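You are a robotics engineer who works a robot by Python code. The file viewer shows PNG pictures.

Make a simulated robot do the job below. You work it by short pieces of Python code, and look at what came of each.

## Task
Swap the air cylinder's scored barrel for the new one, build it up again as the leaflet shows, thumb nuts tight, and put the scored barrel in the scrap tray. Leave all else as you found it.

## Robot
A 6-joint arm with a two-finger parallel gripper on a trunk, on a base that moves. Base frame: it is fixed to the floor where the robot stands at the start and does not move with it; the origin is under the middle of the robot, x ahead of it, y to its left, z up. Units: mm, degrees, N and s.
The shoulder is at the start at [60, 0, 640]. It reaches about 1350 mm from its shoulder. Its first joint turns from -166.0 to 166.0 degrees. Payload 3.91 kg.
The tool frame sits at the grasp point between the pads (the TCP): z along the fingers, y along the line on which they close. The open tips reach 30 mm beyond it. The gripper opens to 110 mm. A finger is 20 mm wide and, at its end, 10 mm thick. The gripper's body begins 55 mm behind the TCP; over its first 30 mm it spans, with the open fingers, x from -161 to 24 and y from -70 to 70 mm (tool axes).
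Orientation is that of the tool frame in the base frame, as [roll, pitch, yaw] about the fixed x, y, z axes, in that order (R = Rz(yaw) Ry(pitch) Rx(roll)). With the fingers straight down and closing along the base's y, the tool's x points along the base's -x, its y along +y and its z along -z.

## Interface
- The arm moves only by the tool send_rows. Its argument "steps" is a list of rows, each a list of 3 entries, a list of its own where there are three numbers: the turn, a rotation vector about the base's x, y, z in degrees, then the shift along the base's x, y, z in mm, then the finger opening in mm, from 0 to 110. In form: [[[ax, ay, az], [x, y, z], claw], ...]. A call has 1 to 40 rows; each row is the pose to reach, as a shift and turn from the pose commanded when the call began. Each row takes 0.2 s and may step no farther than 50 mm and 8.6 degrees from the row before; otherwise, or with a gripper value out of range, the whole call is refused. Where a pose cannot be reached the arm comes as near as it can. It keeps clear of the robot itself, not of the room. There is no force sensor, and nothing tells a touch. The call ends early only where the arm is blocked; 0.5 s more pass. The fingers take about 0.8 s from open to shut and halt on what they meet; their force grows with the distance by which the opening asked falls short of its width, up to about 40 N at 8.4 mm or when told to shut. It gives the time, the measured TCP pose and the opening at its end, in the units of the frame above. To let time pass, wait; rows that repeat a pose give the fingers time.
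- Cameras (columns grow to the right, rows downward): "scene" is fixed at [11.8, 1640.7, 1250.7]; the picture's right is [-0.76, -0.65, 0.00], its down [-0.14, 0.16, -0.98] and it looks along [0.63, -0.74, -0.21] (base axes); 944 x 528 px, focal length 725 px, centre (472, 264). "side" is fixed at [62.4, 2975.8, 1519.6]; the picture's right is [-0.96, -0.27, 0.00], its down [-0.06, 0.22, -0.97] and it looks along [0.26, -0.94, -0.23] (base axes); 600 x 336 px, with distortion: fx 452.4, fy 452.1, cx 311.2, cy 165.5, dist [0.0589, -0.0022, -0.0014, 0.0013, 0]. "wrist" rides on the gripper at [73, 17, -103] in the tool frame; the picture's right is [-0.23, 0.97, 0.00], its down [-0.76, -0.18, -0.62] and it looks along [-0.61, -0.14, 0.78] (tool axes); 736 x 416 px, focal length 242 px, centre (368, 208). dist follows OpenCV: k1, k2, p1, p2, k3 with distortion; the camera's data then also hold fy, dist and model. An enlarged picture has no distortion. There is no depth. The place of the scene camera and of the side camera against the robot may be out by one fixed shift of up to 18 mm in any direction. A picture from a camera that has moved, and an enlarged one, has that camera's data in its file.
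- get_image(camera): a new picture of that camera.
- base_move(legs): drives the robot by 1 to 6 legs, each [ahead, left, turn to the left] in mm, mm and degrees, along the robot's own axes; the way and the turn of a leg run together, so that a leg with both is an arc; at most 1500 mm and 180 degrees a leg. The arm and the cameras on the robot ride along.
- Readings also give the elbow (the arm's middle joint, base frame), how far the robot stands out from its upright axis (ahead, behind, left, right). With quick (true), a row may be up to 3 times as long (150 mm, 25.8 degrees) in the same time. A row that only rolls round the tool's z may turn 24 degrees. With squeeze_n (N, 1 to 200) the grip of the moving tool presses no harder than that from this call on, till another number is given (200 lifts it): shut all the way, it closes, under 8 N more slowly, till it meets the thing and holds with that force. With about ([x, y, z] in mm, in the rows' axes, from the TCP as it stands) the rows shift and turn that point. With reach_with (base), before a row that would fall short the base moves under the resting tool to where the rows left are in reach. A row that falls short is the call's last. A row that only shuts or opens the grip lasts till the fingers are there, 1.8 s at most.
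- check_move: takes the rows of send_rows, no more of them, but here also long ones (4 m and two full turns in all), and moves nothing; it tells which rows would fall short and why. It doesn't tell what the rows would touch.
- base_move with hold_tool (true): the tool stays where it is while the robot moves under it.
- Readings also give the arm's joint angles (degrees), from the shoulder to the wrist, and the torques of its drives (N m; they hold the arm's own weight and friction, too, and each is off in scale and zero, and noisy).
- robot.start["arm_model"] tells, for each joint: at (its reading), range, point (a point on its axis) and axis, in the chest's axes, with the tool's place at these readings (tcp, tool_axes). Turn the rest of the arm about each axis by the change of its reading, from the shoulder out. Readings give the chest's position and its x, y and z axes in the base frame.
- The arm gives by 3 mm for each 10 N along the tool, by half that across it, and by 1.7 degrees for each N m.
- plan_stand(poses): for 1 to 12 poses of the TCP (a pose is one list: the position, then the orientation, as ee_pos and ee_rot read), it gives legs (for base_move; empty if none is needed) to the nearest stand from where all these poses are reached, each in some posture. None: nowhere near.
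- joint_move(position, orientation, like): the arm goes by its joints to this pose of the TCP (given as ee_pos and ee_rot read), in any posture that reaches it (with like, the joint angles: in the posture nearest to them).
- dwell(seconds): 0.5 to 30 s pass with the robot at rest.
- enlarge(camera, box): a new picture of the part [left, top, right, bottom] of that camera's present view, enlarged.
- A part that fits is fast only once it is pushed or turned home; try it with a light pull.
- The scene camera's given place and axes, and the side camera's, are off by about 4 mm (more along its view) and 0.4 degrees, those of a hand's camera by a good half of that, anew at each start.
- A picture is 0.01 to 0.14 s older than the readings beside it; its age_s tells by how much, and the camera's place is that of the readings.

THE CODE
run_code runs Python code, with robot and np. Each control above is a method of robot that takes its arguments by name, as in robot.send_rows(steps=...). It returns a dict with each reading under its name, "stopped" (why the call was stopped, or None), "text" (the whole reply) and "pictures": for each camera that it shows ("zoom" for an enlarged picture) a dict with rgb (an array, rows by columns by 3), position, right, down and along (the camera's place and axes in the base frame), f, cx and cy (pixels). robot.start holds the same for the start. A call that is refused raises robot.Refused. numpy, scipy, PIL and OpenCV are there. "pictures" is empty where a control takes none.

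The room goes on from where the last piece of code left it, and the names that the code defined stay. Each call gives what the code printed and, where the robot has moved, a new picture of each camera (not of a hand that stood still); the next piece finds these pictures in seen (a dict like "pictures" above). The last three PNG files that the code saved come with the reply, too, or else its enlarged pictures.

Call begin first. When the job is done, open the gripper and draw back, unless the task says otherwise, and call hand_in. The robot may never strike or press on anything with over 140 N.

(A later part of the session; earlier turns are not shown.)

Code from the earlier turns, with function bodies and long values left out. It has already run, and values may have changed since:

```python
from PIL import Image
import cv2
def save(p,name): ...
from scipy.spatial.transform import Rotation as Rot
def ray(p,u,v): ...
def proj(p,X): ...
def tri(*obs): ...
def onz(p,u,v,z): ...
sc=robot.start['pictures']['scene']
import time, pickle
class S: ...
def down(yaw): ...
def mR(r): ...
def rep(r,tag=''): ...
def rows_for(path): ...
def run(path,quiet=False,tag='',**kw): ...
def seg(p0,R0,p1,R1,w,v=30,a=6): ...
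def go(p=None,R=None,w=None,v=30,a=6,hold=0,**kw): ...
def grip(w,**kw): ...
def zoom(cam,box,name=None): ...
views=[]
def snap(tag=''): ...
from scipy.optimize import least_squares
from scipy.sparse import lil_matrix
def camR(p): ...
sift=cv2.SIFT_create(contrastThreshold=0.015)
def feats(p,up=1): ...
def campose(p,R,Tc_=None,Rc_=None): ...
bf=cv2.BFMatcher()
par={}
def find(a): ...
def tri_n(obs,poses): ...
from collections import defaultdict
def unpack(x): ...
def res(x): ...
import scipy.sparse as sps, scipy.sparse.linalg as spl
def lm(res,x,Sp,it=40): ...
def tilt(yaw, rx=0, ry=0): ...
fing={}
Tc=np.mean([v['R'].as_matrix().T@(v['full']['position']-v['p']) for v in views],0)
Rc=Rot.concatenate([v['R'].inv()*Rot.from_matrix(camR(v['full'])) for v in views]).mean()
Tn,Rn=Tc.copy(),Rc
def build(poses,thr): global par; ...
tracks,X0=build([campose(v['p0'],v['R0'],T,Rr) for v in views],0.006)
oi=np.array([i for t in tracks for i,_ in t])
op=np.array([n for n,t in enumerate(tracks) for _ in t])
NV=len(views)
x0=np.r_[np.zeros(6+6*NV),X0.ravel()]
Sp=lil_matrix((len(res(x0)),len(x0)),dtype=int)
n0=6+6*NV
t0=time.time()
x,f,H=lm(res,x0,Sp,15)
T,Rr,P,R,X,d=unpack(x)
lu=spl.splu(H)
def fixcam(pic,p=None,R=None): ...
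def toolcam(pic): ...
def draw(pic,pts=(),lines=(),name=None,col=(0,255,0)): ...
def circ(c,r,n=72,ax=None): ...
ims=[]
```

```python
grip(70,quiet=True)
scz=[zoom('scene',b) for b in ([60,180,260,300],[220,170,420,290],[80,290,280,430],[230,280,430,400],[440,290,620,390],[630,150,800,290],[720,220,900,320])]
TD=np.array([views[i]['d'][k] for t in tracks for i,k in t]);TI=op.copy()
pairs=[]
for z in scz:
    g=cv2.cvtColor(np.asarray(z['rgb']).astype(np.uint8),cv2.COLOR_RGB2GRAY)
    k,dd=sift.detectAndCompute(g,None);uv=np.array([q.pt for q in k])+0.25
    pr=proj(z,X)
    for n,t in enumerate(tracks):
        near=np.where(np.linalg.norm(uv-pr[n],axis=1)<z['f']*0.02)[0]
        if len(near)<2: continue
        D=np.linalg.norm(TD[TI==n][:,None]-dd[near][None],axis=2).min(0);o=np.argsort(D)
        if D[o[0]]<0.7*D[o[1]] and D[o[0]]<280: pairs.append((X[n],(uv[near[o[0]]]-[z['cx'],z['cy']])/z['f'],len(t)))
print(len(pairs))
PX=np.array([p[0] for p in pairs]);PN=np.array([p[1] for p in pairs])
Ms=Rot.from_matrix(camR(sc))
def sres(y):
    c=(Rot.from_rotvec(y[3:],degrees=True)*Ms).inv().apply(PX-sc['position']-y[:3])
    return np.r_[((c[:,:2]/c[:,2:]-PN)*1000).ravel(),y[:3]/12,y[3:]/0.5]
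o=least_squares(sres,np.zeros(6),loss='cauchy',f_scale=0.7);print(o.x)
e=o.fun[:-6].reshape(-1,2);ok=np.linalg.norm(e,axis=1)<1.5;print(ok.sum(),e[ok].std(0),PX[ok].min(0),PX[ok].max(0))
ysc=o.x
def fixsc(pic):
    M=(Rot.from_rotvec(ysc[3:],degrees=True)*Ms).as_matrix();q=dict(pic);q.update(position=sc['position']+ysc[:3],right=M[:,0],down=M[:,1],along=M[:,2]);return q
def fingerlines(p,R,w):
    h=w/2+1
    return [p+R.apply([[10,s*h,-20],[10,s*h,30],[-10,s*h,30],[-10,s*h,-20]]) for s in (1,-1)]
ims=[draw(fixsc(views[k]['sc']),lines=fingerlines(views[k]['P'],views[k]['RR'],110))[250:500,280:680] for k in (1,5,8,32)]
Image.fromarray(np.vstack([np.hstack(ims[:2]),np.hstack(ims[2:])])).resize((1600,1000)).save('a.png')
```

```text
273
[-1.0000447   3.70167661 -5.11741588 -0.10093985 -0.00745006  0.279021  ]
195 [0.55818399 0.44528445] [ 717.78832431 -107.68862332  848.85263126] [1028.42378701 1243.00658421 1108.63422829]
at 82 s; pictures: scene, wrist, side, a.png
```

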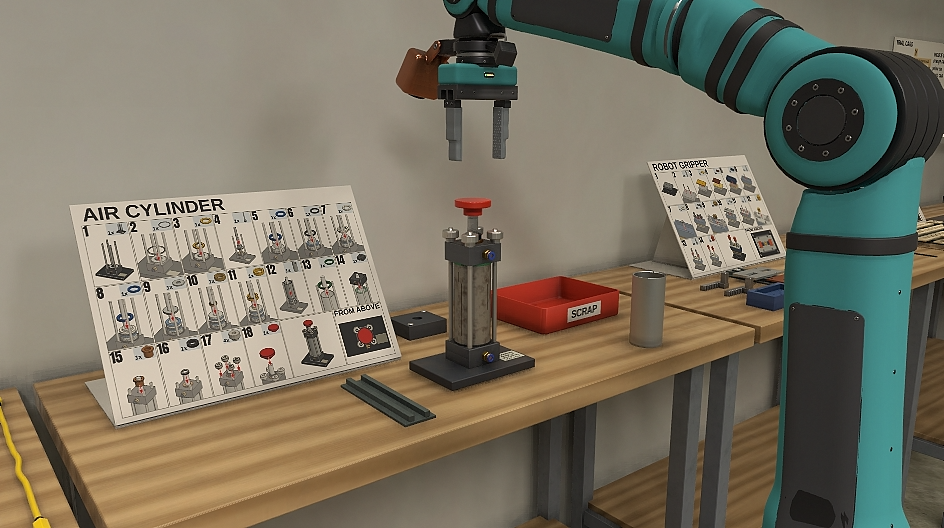

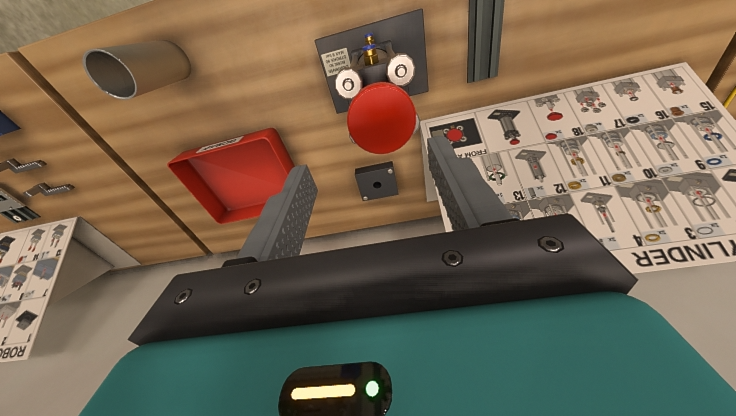

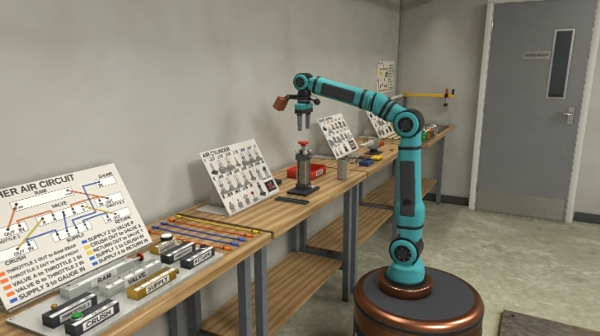

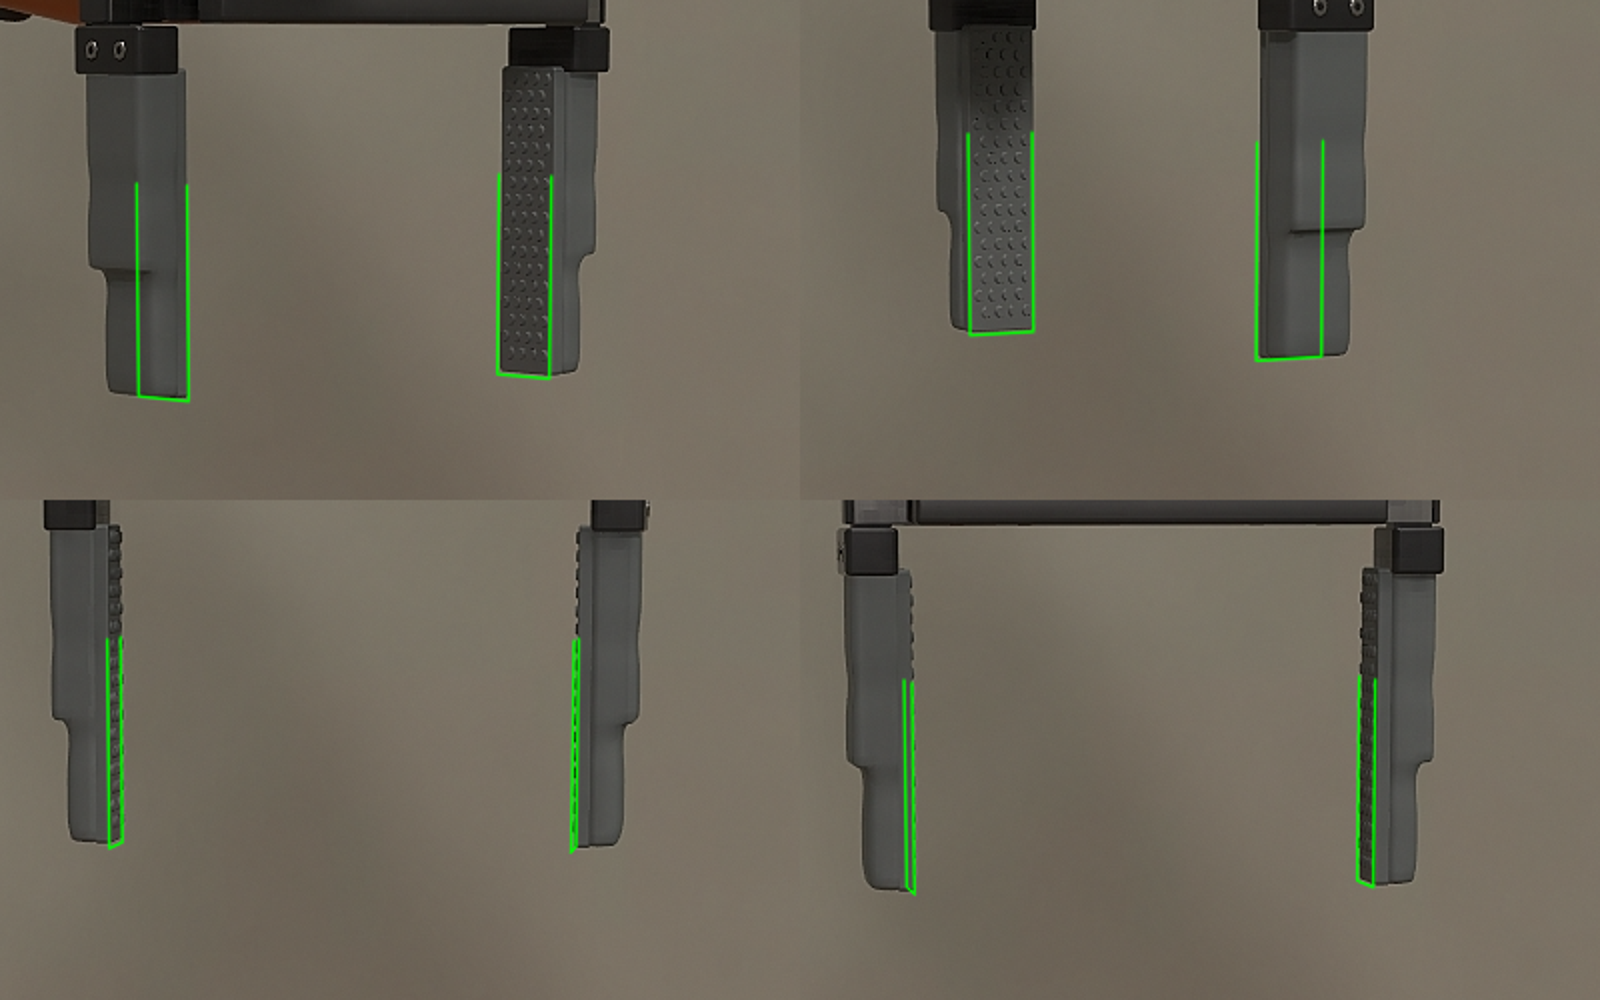

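```python
TOP=[400,190,557,278]; MID=[400,230,557,318]; BOT=[395,310,552,398]
ref_top=fixsc(zoom('scene',TOP));ref_mid=fixsc(zoom('scene',MID));ref_bot=fixsc(zoom('scene',BOT));ref_all=fixsc(zoom('scene',[330,185,700,435]))
def ortho(pic,c,half,s=8,z=None):
    "top view: up = +x, left = +y"
    n=int(2*half*s);g=(np.arange(n)+0.5)/s-half
    XX,YY=np.meshgrid(-g,-g,indexing='ij')
    Pw=np.stack([c[0]+XX,c[1]+YY,np.full_like(XX,c[2])],-1)
    u=(proj(pic,Pw)-0.5).astype(np.float32)
    return cv2.remap(np.asarray(pic['rgb']).astype(np.uint8),u[...,0],u[...,1],cv2.INTER_CUBIC)
WV=[fixcam(v['z'],v['P'],v['RR']) for v in views]
ims=[ortho(WV[k],[700,828,1075],50,5) for k in (1,15,18,25,28,37)]
Image.fromarray(np.vstack([np.hstack(ims[:3]),np.hstack(ims[3:])])).save('a.png')
save(ref_top,'b.png');save(ref_bot,'c.png')
```

```text
at 82 s; pictures: a.png, b.png, c.png
```

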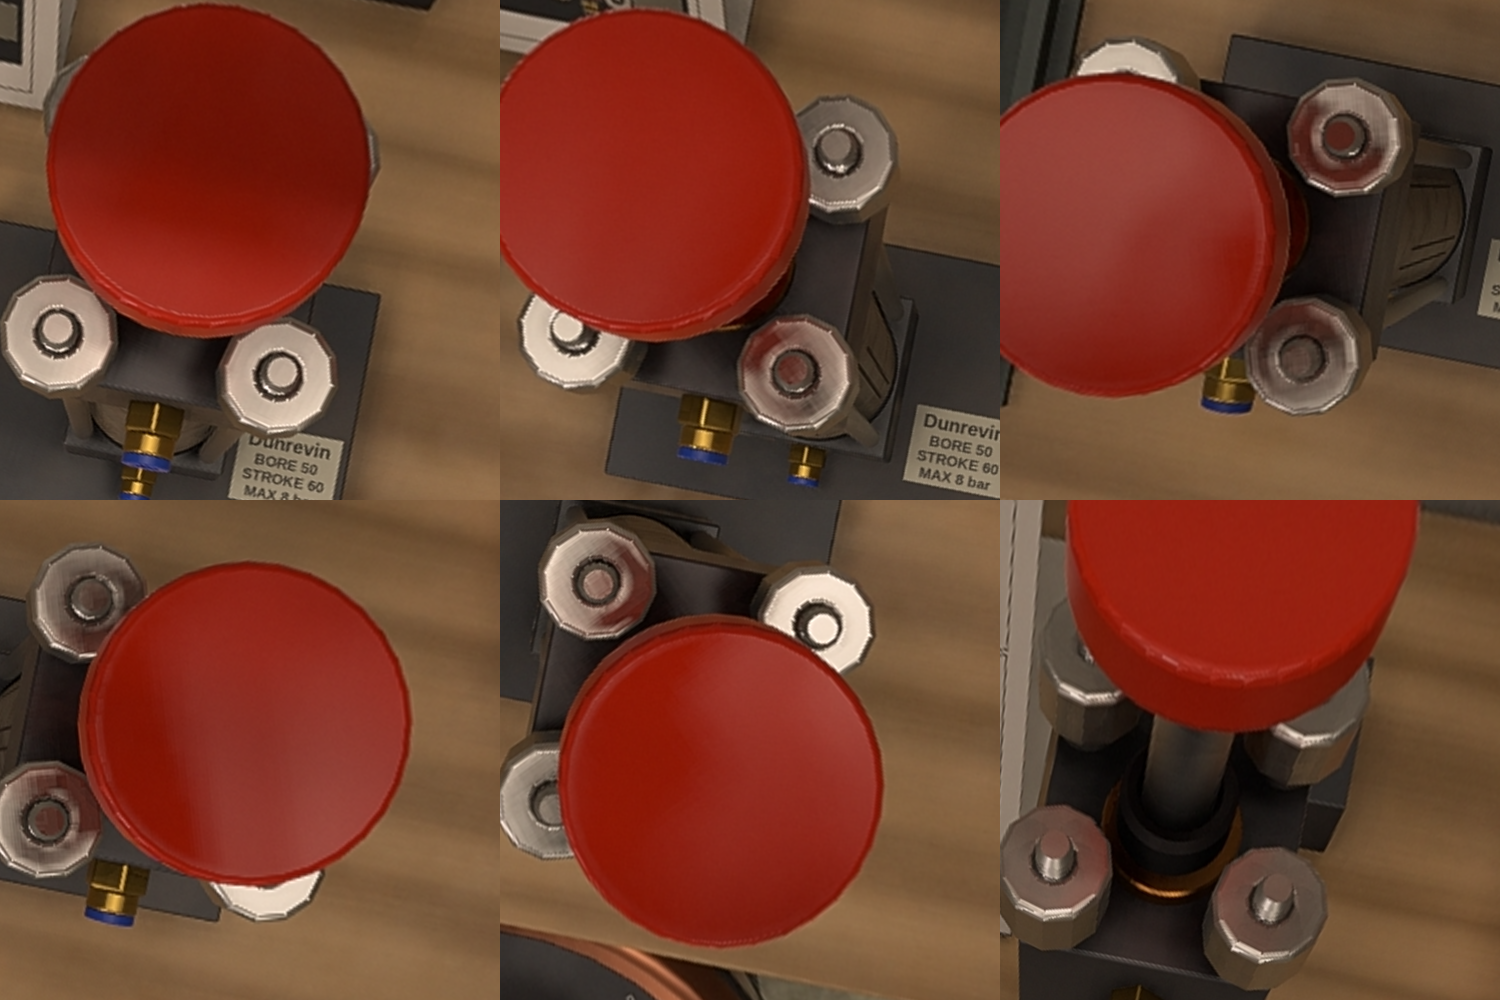

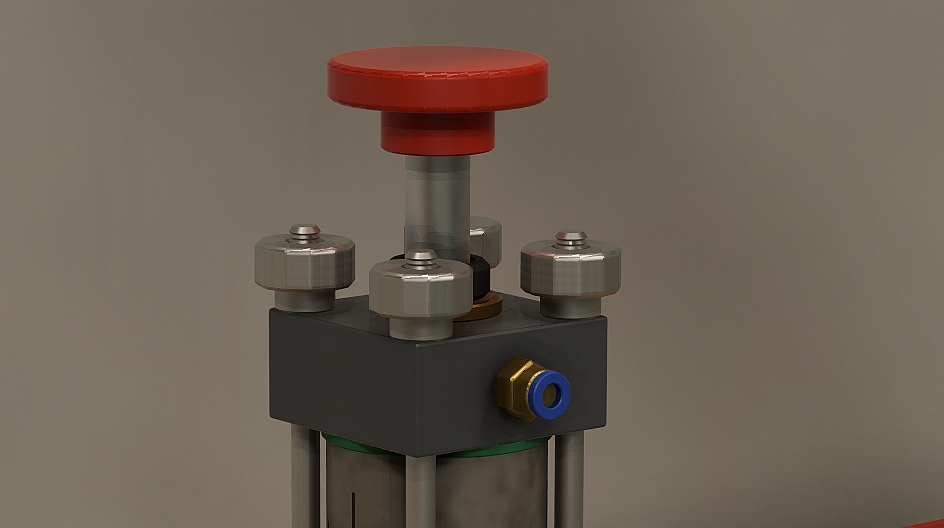

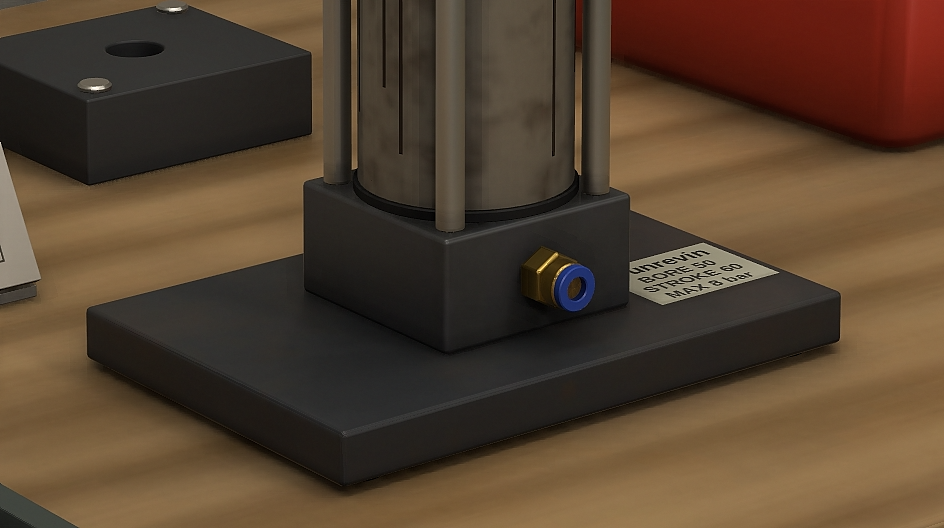

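```python
def ob(k,col,row,c=(700,828,1075),half=50,s=5):
    u=proj(WV[k],[c[0]+half-row/s,c[1]+half-col/s,c[2]]);return (WV[k],u[0],u[1])
FL=tri(ob(1,57,327),ob(15,68,327),ob(25,48,321),ob(37,53,355),(ref_top,421,252))
FR=tri(ob(1,283,371),ob(15,293,370),ob(18,300,358),ob(37,272,393),(ref_top,570,234))
BL=tri(ob(25,92,97),ob(28,98,82),(ref_top,304,227))
BR=tri(ob(15,337,146),ob(18,341,136),ob(28,320,128))
print(FL,FR,BL,BR,sep='\n')
pts=np.array([FL[0],FR[0],BL[0],BR[0]]);C=pts.mean(0);print(C)
ex=((pts[2]+pts[3])-(pts[0]+pts[1]))/2;ey=((pts[0]+pts[2])-(pts[1]+pts[3]))/2
print(np.linalg.norm(ex),np.linalg.norm(ey),np.degrees(np.arctan2(ex[1],ex[0])),np.degrees(np.arctan2(ey[1],ey[0]))-90)
def zat(pic,u,v,xy):
    o,d=ray(pic,u,v);t=((np.array(xy[:2])-o[:2])@d[:2])/(d[:2]@d[:2]);Q=o+t*d
    return round(Q[2],1),round(float(np.cross(np.r_[d[:2]/np.linalg.norm(d[:2]),0],np.r_[np.array(xy[:2])-Q[:2],0])[2]),1)
for nm,u,v in [('knob top L',328,62),('knob top R',548,62),('knob disc bot',328,99),('hub bot L',381,148),('hub R',495,148),('rod L',405,200),('rod R',470,200),('wiper top R',491,263),('wiper bot',491,293),('bush top',502,298),('bush bot',502,309)]:
    print(nm,zat(ref_top,u,v,C))
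for nm,u,v in [('nut top',370,270),('nut R',473,270),('nut head bot',370,308),('hub L',390,333),('hub R',452,333),('rodL',406,480),('rodR',436,480),('studL',405,258),('studR',438,258)]:
    print(nm,zat(ref_top,u,v,FL[0]))
```

```text
(array([ 685.5,  867. , 1068.6]), [0.5, 0.4, 0.5, 1.0, 0.7])
(array([ 677. ,  820.5, 1068.2]), [0.2, 0.1, 0.6, 0.9, 0.6])
(array([ 732. ,  858.1, 1068.9]), [0.6, 0.7, 0.5])
(array([ 723.2,  811.8, 1067.5]), [0.3, 0.0, 0.4])
[ 704.425  839.35  1068.3  ]
47.178411376391225 47.207970725291695 -10.750211839450694 -10.559999380994128
knob top L (np.float64(1110.8), -26.5)
knob top R (np.float64(1110.9), 27.4)
knob disc bot (np.float64(1101.7), -26.5)
hub bot L (np.float64(1089.5), -13.5)
hub R (np.float64(1089.6), 14.5)
rod L (np.float64(1076.6), -7.6)
rod R (np.float64(1076.6), 8.4)
wiper top R (np.float64(1060.9), 13.7)
wiper bot (np.float64(1053.3), 13.7)
bush top (np.float64(1052.1), 16.4)
bush bot (np.float64(1049.3), 16.4)
nut top (np.float64(1064.9), -12.1)
nut R (np.float64(1064.9), 12.6)
nut head bot (np.float64(1055.6), -12.1)
hub L (np.float64(1049.5), -7.3)
hub R (np.float64(1049.5), 7.6)
rodL (np.float64(1013.2), -3.5)
rodR (np.float64(1013.2), 3.8)
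studL (np.float64(1067.8), -3.7)
studR (np.float64(1067.8), 4.2)
at 82 s; pictures: none, as the robot has not moved
```

```python
C=np.array([704.25,839.2]);PHI=-10.65
ux=np.array([np.cos(np.radians(PHI)),np.sin(np.radians(PHI))]);uy=np.array([-ux[1],ux[0]])
go([790,1020,1200],169,w=110)
r=go([790,1020,1130],169,hold=1)
f=r['pictures']['wrist'] if 'wrist' in r['pictures'] else robot.get_image(camera='wrist')['pictures']['wrist']
zoom('wrist',[290,40,460,136],'a.png');zoom('wrist',[290,120,460,216],'b.png')
```

```text
t 85.1 pos [789.1, 1020.4, 1199.6] rot [-179.9, 0.1, 169.0] w 110.1 err [-0.9  0.4 -0.4] [-0.12 -0.08 -0.  ] j [-24.6, 5.6, 0.0, 69.9, 0.0, 104.2, 20.1] tq [1.28, -30.97, -1.55, -19.92, -0.15, -0.01, -0.12] 
 t 86.4 pos [787.5, 1018.9, 1130.2] rot [-179.9, 0.1, 168.9] w 110.1 err [-2.5 -1.1  0.2] [-0.12 -0.08 -0.1 ] j [-24.5, 3.6, 0.0, 79.8, 0.0, 96.3, 20.0] tq [0.37, -30.12, -1.55, -20.35, -0.24, -0.13, -0.1]
at 86 s; pictures: scene, wrist, side, a.png, b.png
```

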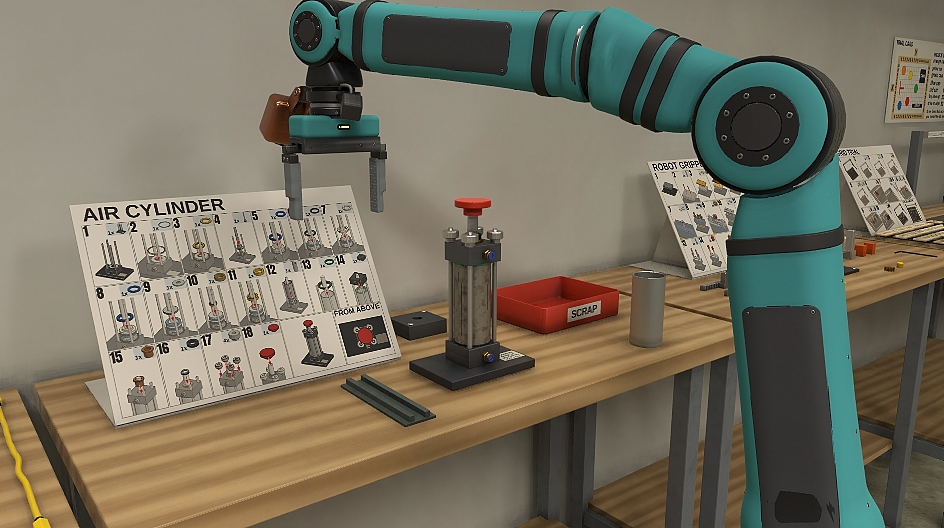

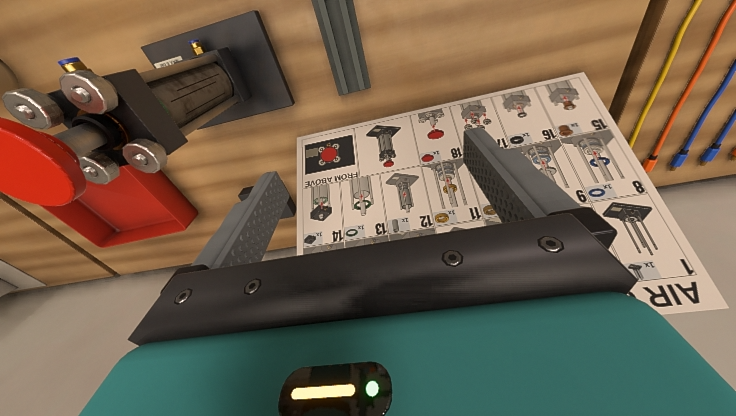

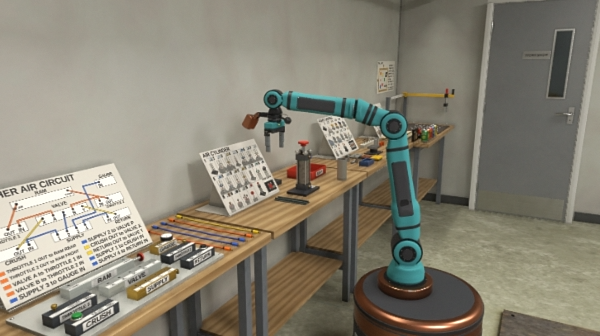

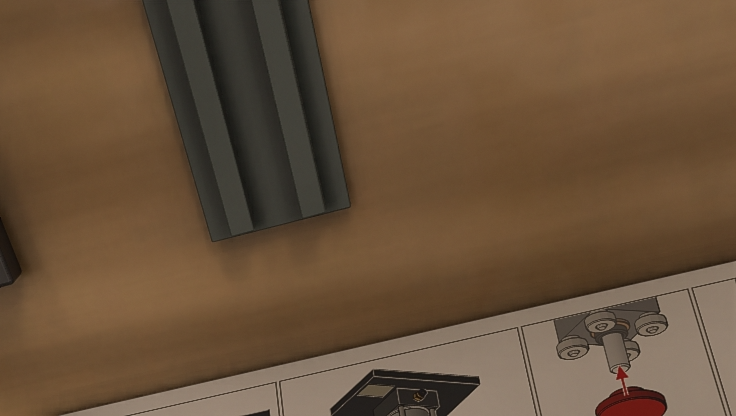

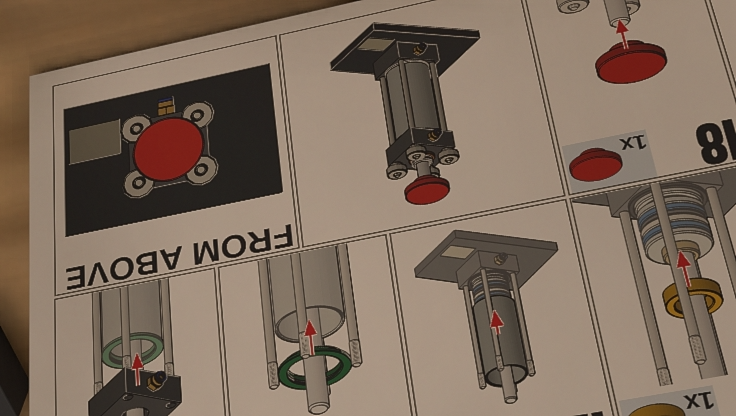

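```python
def wz(box=None,name=None):
    "calibrated wrist picture at the present pose"
    pic=robot.get_image(camera='wrist')['pictures']['wrist'] if box is None else zoom('wrist',box)
    r=S.last;R2=Rot.from_matrix(camR(pic))*Rn.inv();p2=pic['position']-R2.apply(Tn)
    p=(p2+np.array(r['ee_pos']))/2; p[2]=0.3*p[2]+0.7*(S.p[2]-1.3) if abs(p[2]-S.p[2]+1.3)<1.3 else p[2]
    q=fixcam(pic,p,Rot.concatenate([R2,mR(r)]).mean())
    if name: save(q,name)
    return q
def sz(box,name=None): return fixsc(zoom('scene',box,name))
go([790,1020,1200],quiet=True)
go([720,1020,1200],hold=1);m1=wz([190,0,550,203])
go([720,830,1220],hold=1);m2=wz([190,0,550,203])
go([690,600,1200],hold=1);m3=wz([150,0,550,226])
ims=[ortho(m1,[720,1030,850],150,2),ortho(m2,[720,800,850],150,2),ortho(m3,[660,560,850],150,2)]
Image.fromarray(np.hstack(ims)).save('a.png')
save(ref_all,'b.png')
```

```text
t 88.8 pos [719.2, 1020.3, 1200.7] rot [-179.9, 0.1, 169.0] w 110.1 err [-0.8  0.3  0.7] [-0.12 -0.08 -0.  ] j [-25.6, -1.3, 0.0, 77.7, 0.0, 103.3, 21.1] tq [0.47, -24.29, -1.53, -19.96, -0.04, 0.04, -0.07] 
 t 91.3 pos [720.1, 828.6, 1218.1] rot [-179.9, 0.1, 169.0] w 110.1 err [ 0.1 -1.4 -1.9] [-0.12 -0.08 -0.  ] j [-6.0, -0.7, 0.0, 74.9, 0.0, 105.5, 1.5] tq [0.28, -24.3, -1.82, -19.9, -0.14, -0.07, -0.07] 
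 t 94.2 pos [688.5, 600.3, 1198.9] rot [180.0, 0.1, 169.0] w 110.1 err [-1.5  0.3 -1.1] [-0.02 -0.1  -0.  ] j [16.4, 4.0, 0.0, 71.8, 0.1, 104.0, -20.9] tq [0.48, -29.15, -1.62, -19.97, 0.0, -0.11, -0.08]
at 94 s; pictures: scene, wrist, side, a.png, b.png
```

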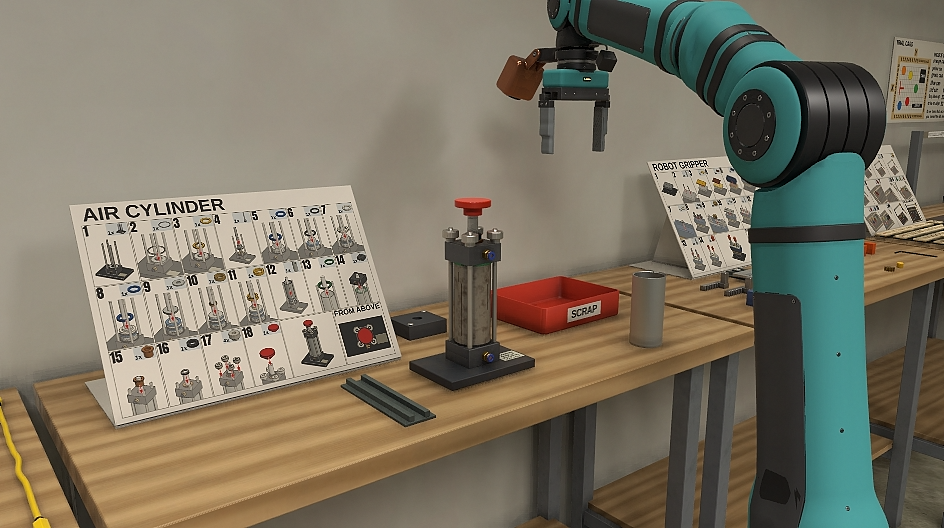

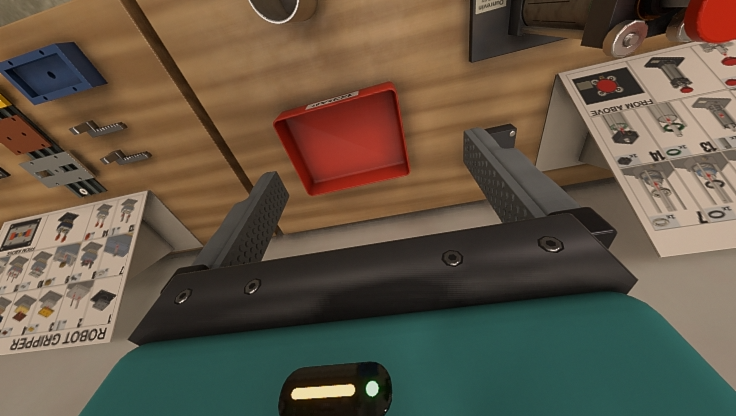

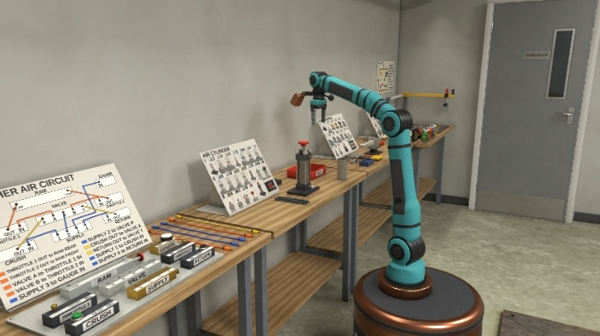

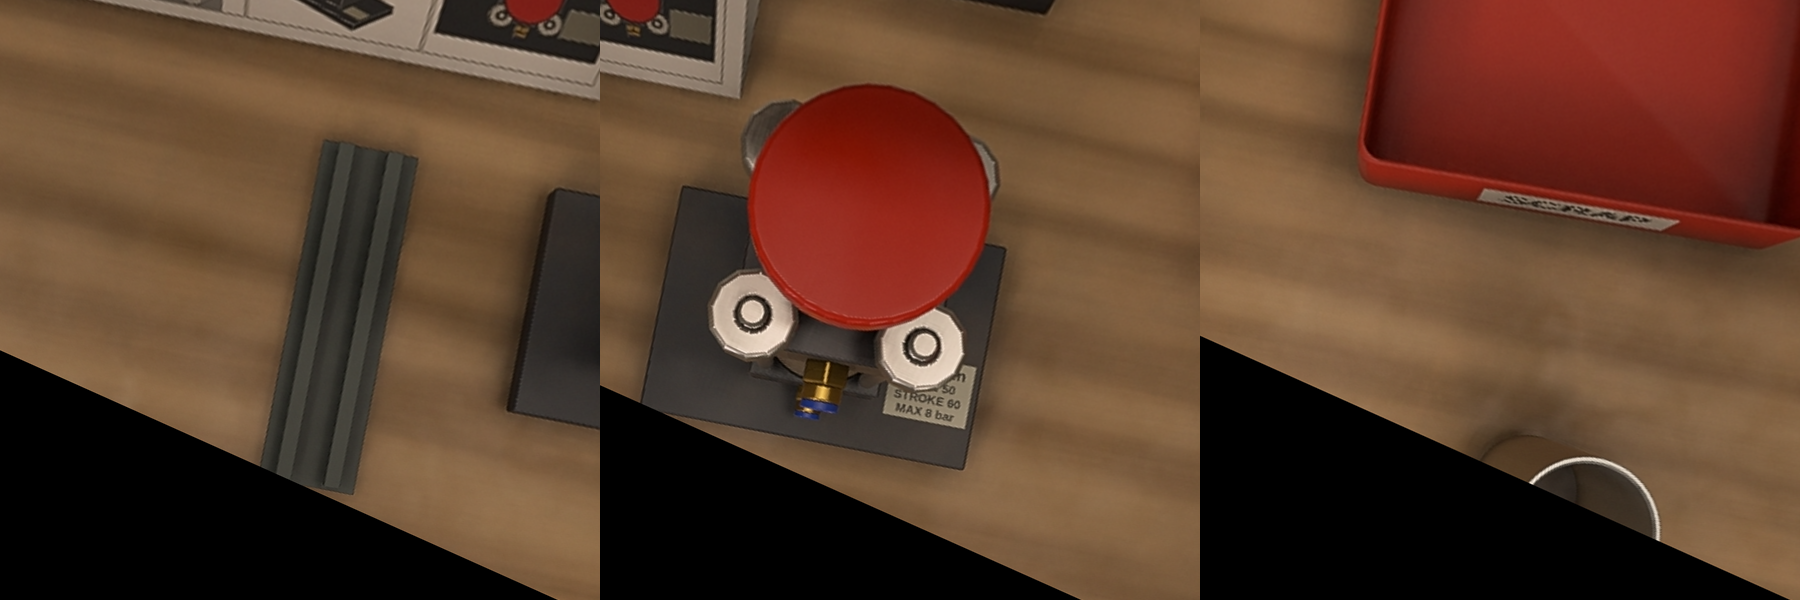

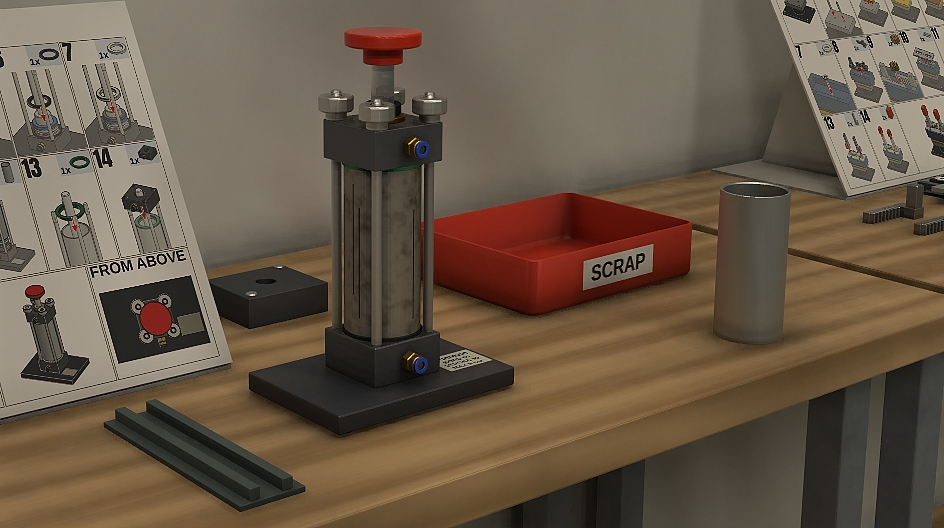

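```python
def obo(pic,col,row,c,half,s):
    u=proj(pic,[c[0]+half-row/s,c[1]+half-col/s,c[2]]);return (pic,u[0],u[1])
print('rack far right',tri(obo(m1,418,157,[720,1030,850],150,2),(ref_all,166,407)))
print('rack far left',tri(obo(m1,323,140,[720,1030,850],150,2),(ref_all,104,422)))
print('rack near right',tri(obo(m1,353,493,[720,1030,850],150,2),(ref_all,305,488)))
pc=tri(obo(m2,364,469,[720,800,850],150,2),(ref_bot,840,294));print('plate FR top',pc)
pb=tri(obo(m2,82,187,[720,800,850],150,2),(ref_bot,87,309));print('plate BL top',pb)
print('plate bottom',zat(ref_bot,839,341,pc[0]),zat(ref_bot,87,357,pb[0]))
print('barrel bottom',zat(ref_bot,358,181,C),zat(ref_bot,575,181,C),'base top',zat(ref_bot,450,231,FL[0]))
go([600,530,1120],hold=1);m4=wz([270,0,500,130],'a.png')
nb=sz([570,262,727,350],'b.png')
```

```text
rack far right (array([791.4, 971.3, 850.8]), [0.2, 0.2])
rack far left (array([ 800. , 1019.1,  851.7]), [0.7, 0.7])
rack near right (array([ 624.1, 1004.1,  849.8]), [0.9, 0.9])
plate FR top (array([635.9, 770.3, 862.4]), [0.1, 0.1])
plate BL top (array([773.1, 907.6, 863.2]), [0.1, 0.1])
plate bottom (np.float64(849.5), 0.1) (np.float64(850.3), -0.3)
barrel bottom (np.float64(895.6), -27.6) (np.float64(895.7), 27.9) base top (np.float64(893.3), -0.0)
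 t 95.6 pos [599.0, 529.3, 1119.2] rot [179.9, 0.1, 168.9] w 110.1 err [-1.  -0.7 -0.8] [ 0.08 -0.12 -0.1 ] j [27.1, -0.9, 0.0, 86.0, 0.3, 94.7, -31.5] tq [0.27, -25.0, -1.62, -20.31, 0.0, -0.07, -0.11]
at 96 s; pictures: scene, wrist, side, a.png, b.png
```

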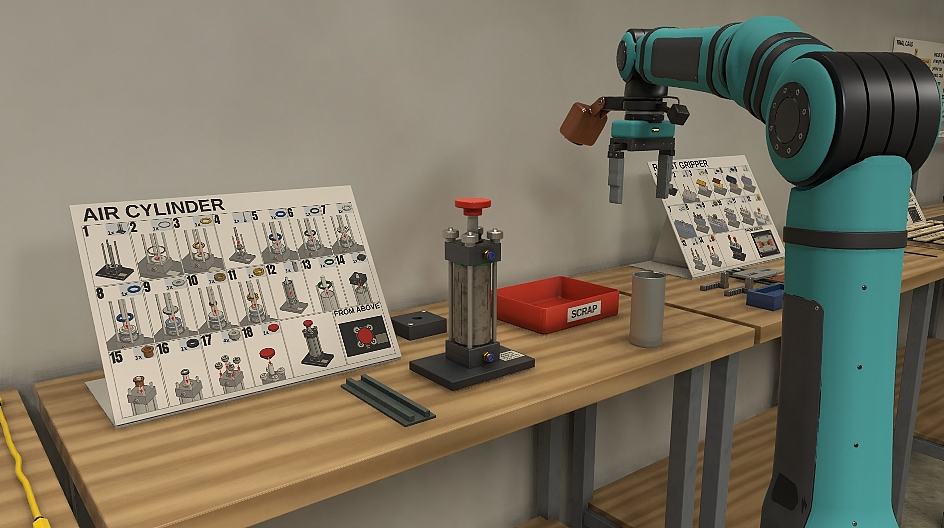

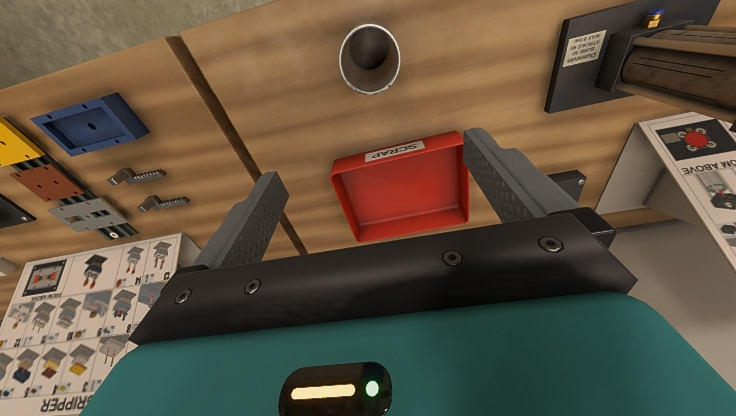

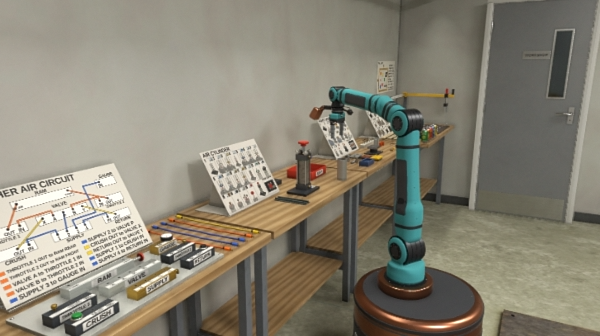

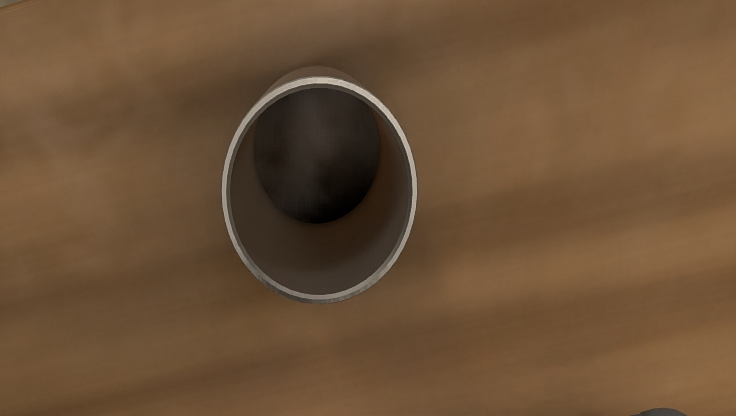

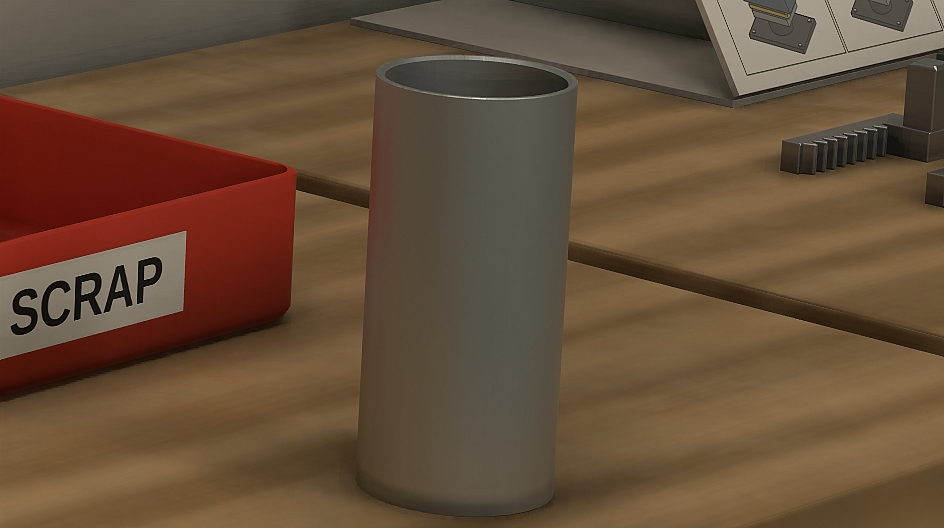

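```python
from scipy.ndimage import map_coordinates, gaussian_filter
NB=tri((m4,319.5,187),(nb,477,78));print(NB)
print(zat(nb,376,74,NB[0]),zat(nb,578,82,NB[0]),zat(nb,356,481,NB[0]),zat(nb,555,490,NB[0]))
a=draw(m4,lines=[circ(NB[0],27),circ(NB[0],25)])
b=draw(nb,lines=[circ(NB[0],27),circ([*NB[0][:2],848.5],27)])
Image.fromarray(np.hstack([a[:,150:500],b[:416,300:650]])).resize((1400,832)).save('a.png');Image.fromarray(b).save('b.png')
OFF=np.array([0.0,0.55,1.3])   # commanded minus true, on average
def at(xy,ztip): return np.array([xy[0],xy[1],ztip+30.0])+OFF
go([600,530,1200],quiet=True)
go(at(C,1140),169.35,w=75)
go(at(C,1118),hold=1)
w1=wz([290,70,450,160]);s1=sz([400,150,557,238])
a=draw(w1,lines=[circ([*C,1111.3],27)]);Image.fromarray(a).save('c.png')
```

```text
(array([562.2, 547.8, 968.6]), [0.0, 0.0])
(np.float64(968.3), -27.7) (np.float64(969.1), 27.4) (np.float64(847.9), -27.7) (np.float64(849.8), 27.8)
 t 100.0 pos [704.2, 838.7, 1169.4] rot [-179.8, -0.1, 169.5] w 74.9 err [-0.  -1.  -1.9] [-0.18  0.14  0.15] j [-6.8, -3.8, 0.0, 83.6, -0.2, 100.1, 1.7] tq [1.17, -22.25, -1.52, -19.94, -0.01, -0.1, -0.14] 
 t 100.6 pos [702.5, 840.4, 1149.5] rot [-179.8, -0.2, 169.5] w 74.9 err [-1.8  0.6  0.2] [-0.16  0.23  0.15] j [-6.8, -4.4, 0.0, 86.5, -0.2, 97.8, 1.7] tq [1.29, -21.68, -1.63, -20.29, -0.02, -0.07, -0.13]
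at 101 s; pictures: scene, wrist, side, a.png, b.png, c.png
```

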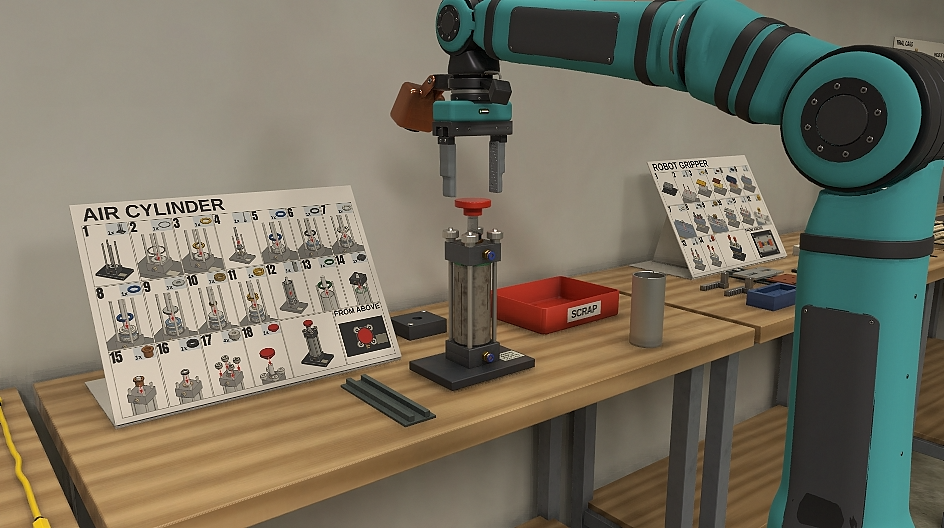

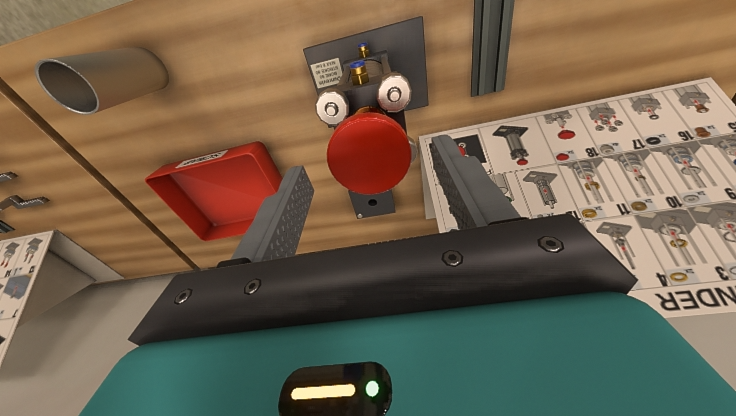

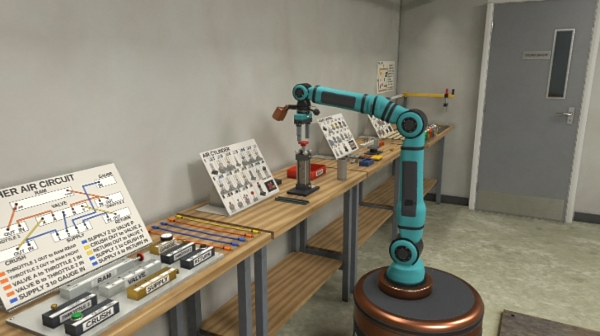

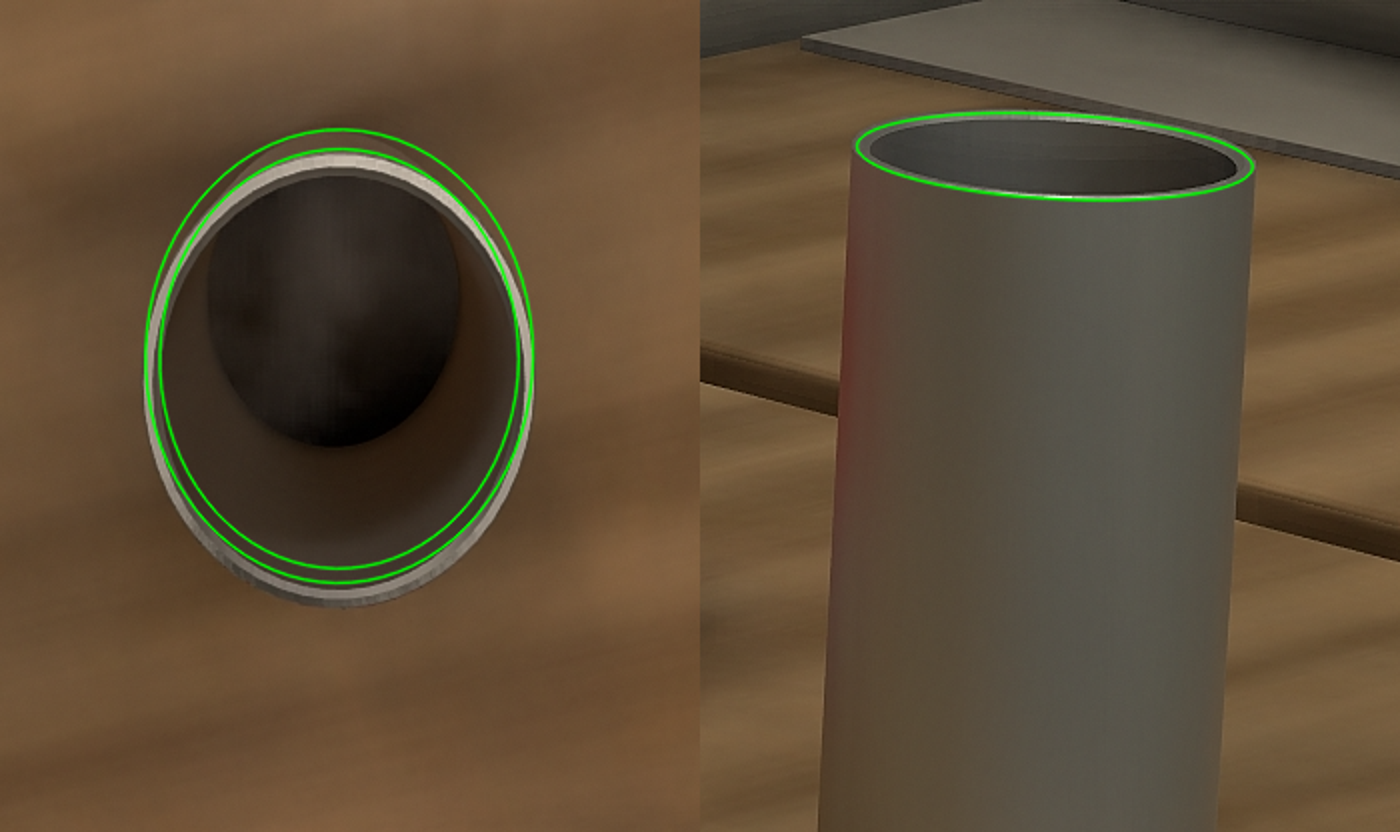

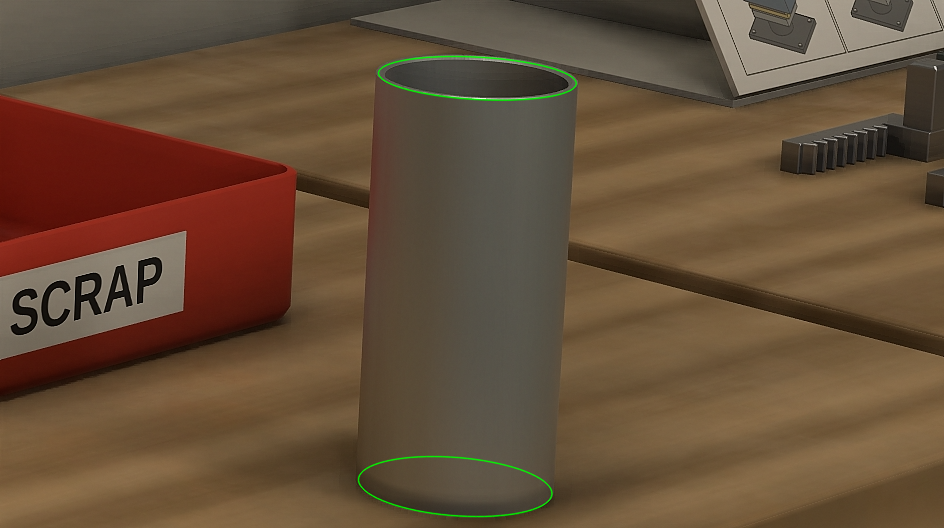

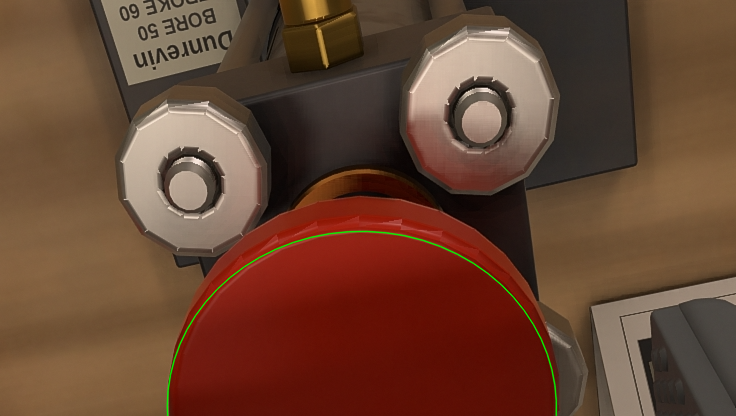

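```python
go(at(C,1098),v=10,hold=1)
r=grip(0,squeeze_n=40)
a=sz([400,170,557,258])
p0=S.p.copy()
for dz in (2,4,6,9):
    go(p0+[0,0,dz],v=2,hold=1)
b=sz([400,170,557,258])
Image.fromarray(np.hstack([a['rgb'][:,220:660],b['rgb'][:,220:660]])).save('a.png')
```

```text
t 101.4 pos [703.4, 839.5, 1129.3] rot [-179.8, -0.2, 169.5] w 74.9 err [-0.9 -0.2  0. ] [-0.16  0.23  0.15] j [-6.8, -4.7, 0.0, 88.8, -0.2, 95.8, 1.7] tq [0.83, -21.92, -1.83, -20.44, -0.1, -0.1, -0.11] 
 t 102.4 pos [703.0, 839.7, 1129.2] rot [-179.7, -0.1, 169.5] w 52.5 err [-1.2 -0.  -0.1] [-0.28  0.15  0.15] j [-6.8, -4.7, 0.0, 88.9, -0.3, 95.7, 1.8] tq [0.42, -21.0, -1.72, -20.49, 0.15, -0.16, -0.06] 
 t 103.1 pos [704.1, 840.1, 1128.3] rot [-179.7, -0.2, 169.5] w 52.5 err [-0.1  0.4 -3. ] [-0.26  0.25  0.15] j [-6.9, -4.7, 0.0, 88.8, -0.3, 95.8, 1.8] tq [1.05, -24.48, -1.8, -23.08, 0.02, -0.13, -0.11] 
 t 103.7 pos [703.5, 839.3, 1129.3] rot [-179.8, -0.1, 169.5] w 52.5 err [-0.8 -0.5 -4. ] [-0.18  0.14  0.15] j [-6.8, -4.7, 0.0, 88.8, -0.2, 95.8, 1.7] tq [1.02, -24.58, -1.7, -23.76, -0.01, 0.02, -0.14] 
 t 104.2 pos [704.0, 839.4, 1132.5] rot [-179.7, -0.2, 169.5] w 52.5 err [-0.2 -0.4 -2.8] [-0.26  0.25  0.15] j [-6.9, -4.7, 0.0, 88.4, -0.3, 96.1, 1.8] tq [1.01, -25.43, -1.44, -23.88, 0.05, -0.06, -0.14] 
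 t 104.9 pos [704.0, 839.5, 1135.5] rot [-179.8, -0.1, 169.5] w 52.5 err [-0.2 -0.2 -2.8] [-0.18  0.14  0.15] j [-6.8, -4.7, 0.0, 88.2, -0.2, 96.3, 1.7] tq [0.91, -24.13, -1.88, -23.82, -0.05, -0.07, -0.08]
at 105 s; pictures: scene, wrist, side, a.png
```

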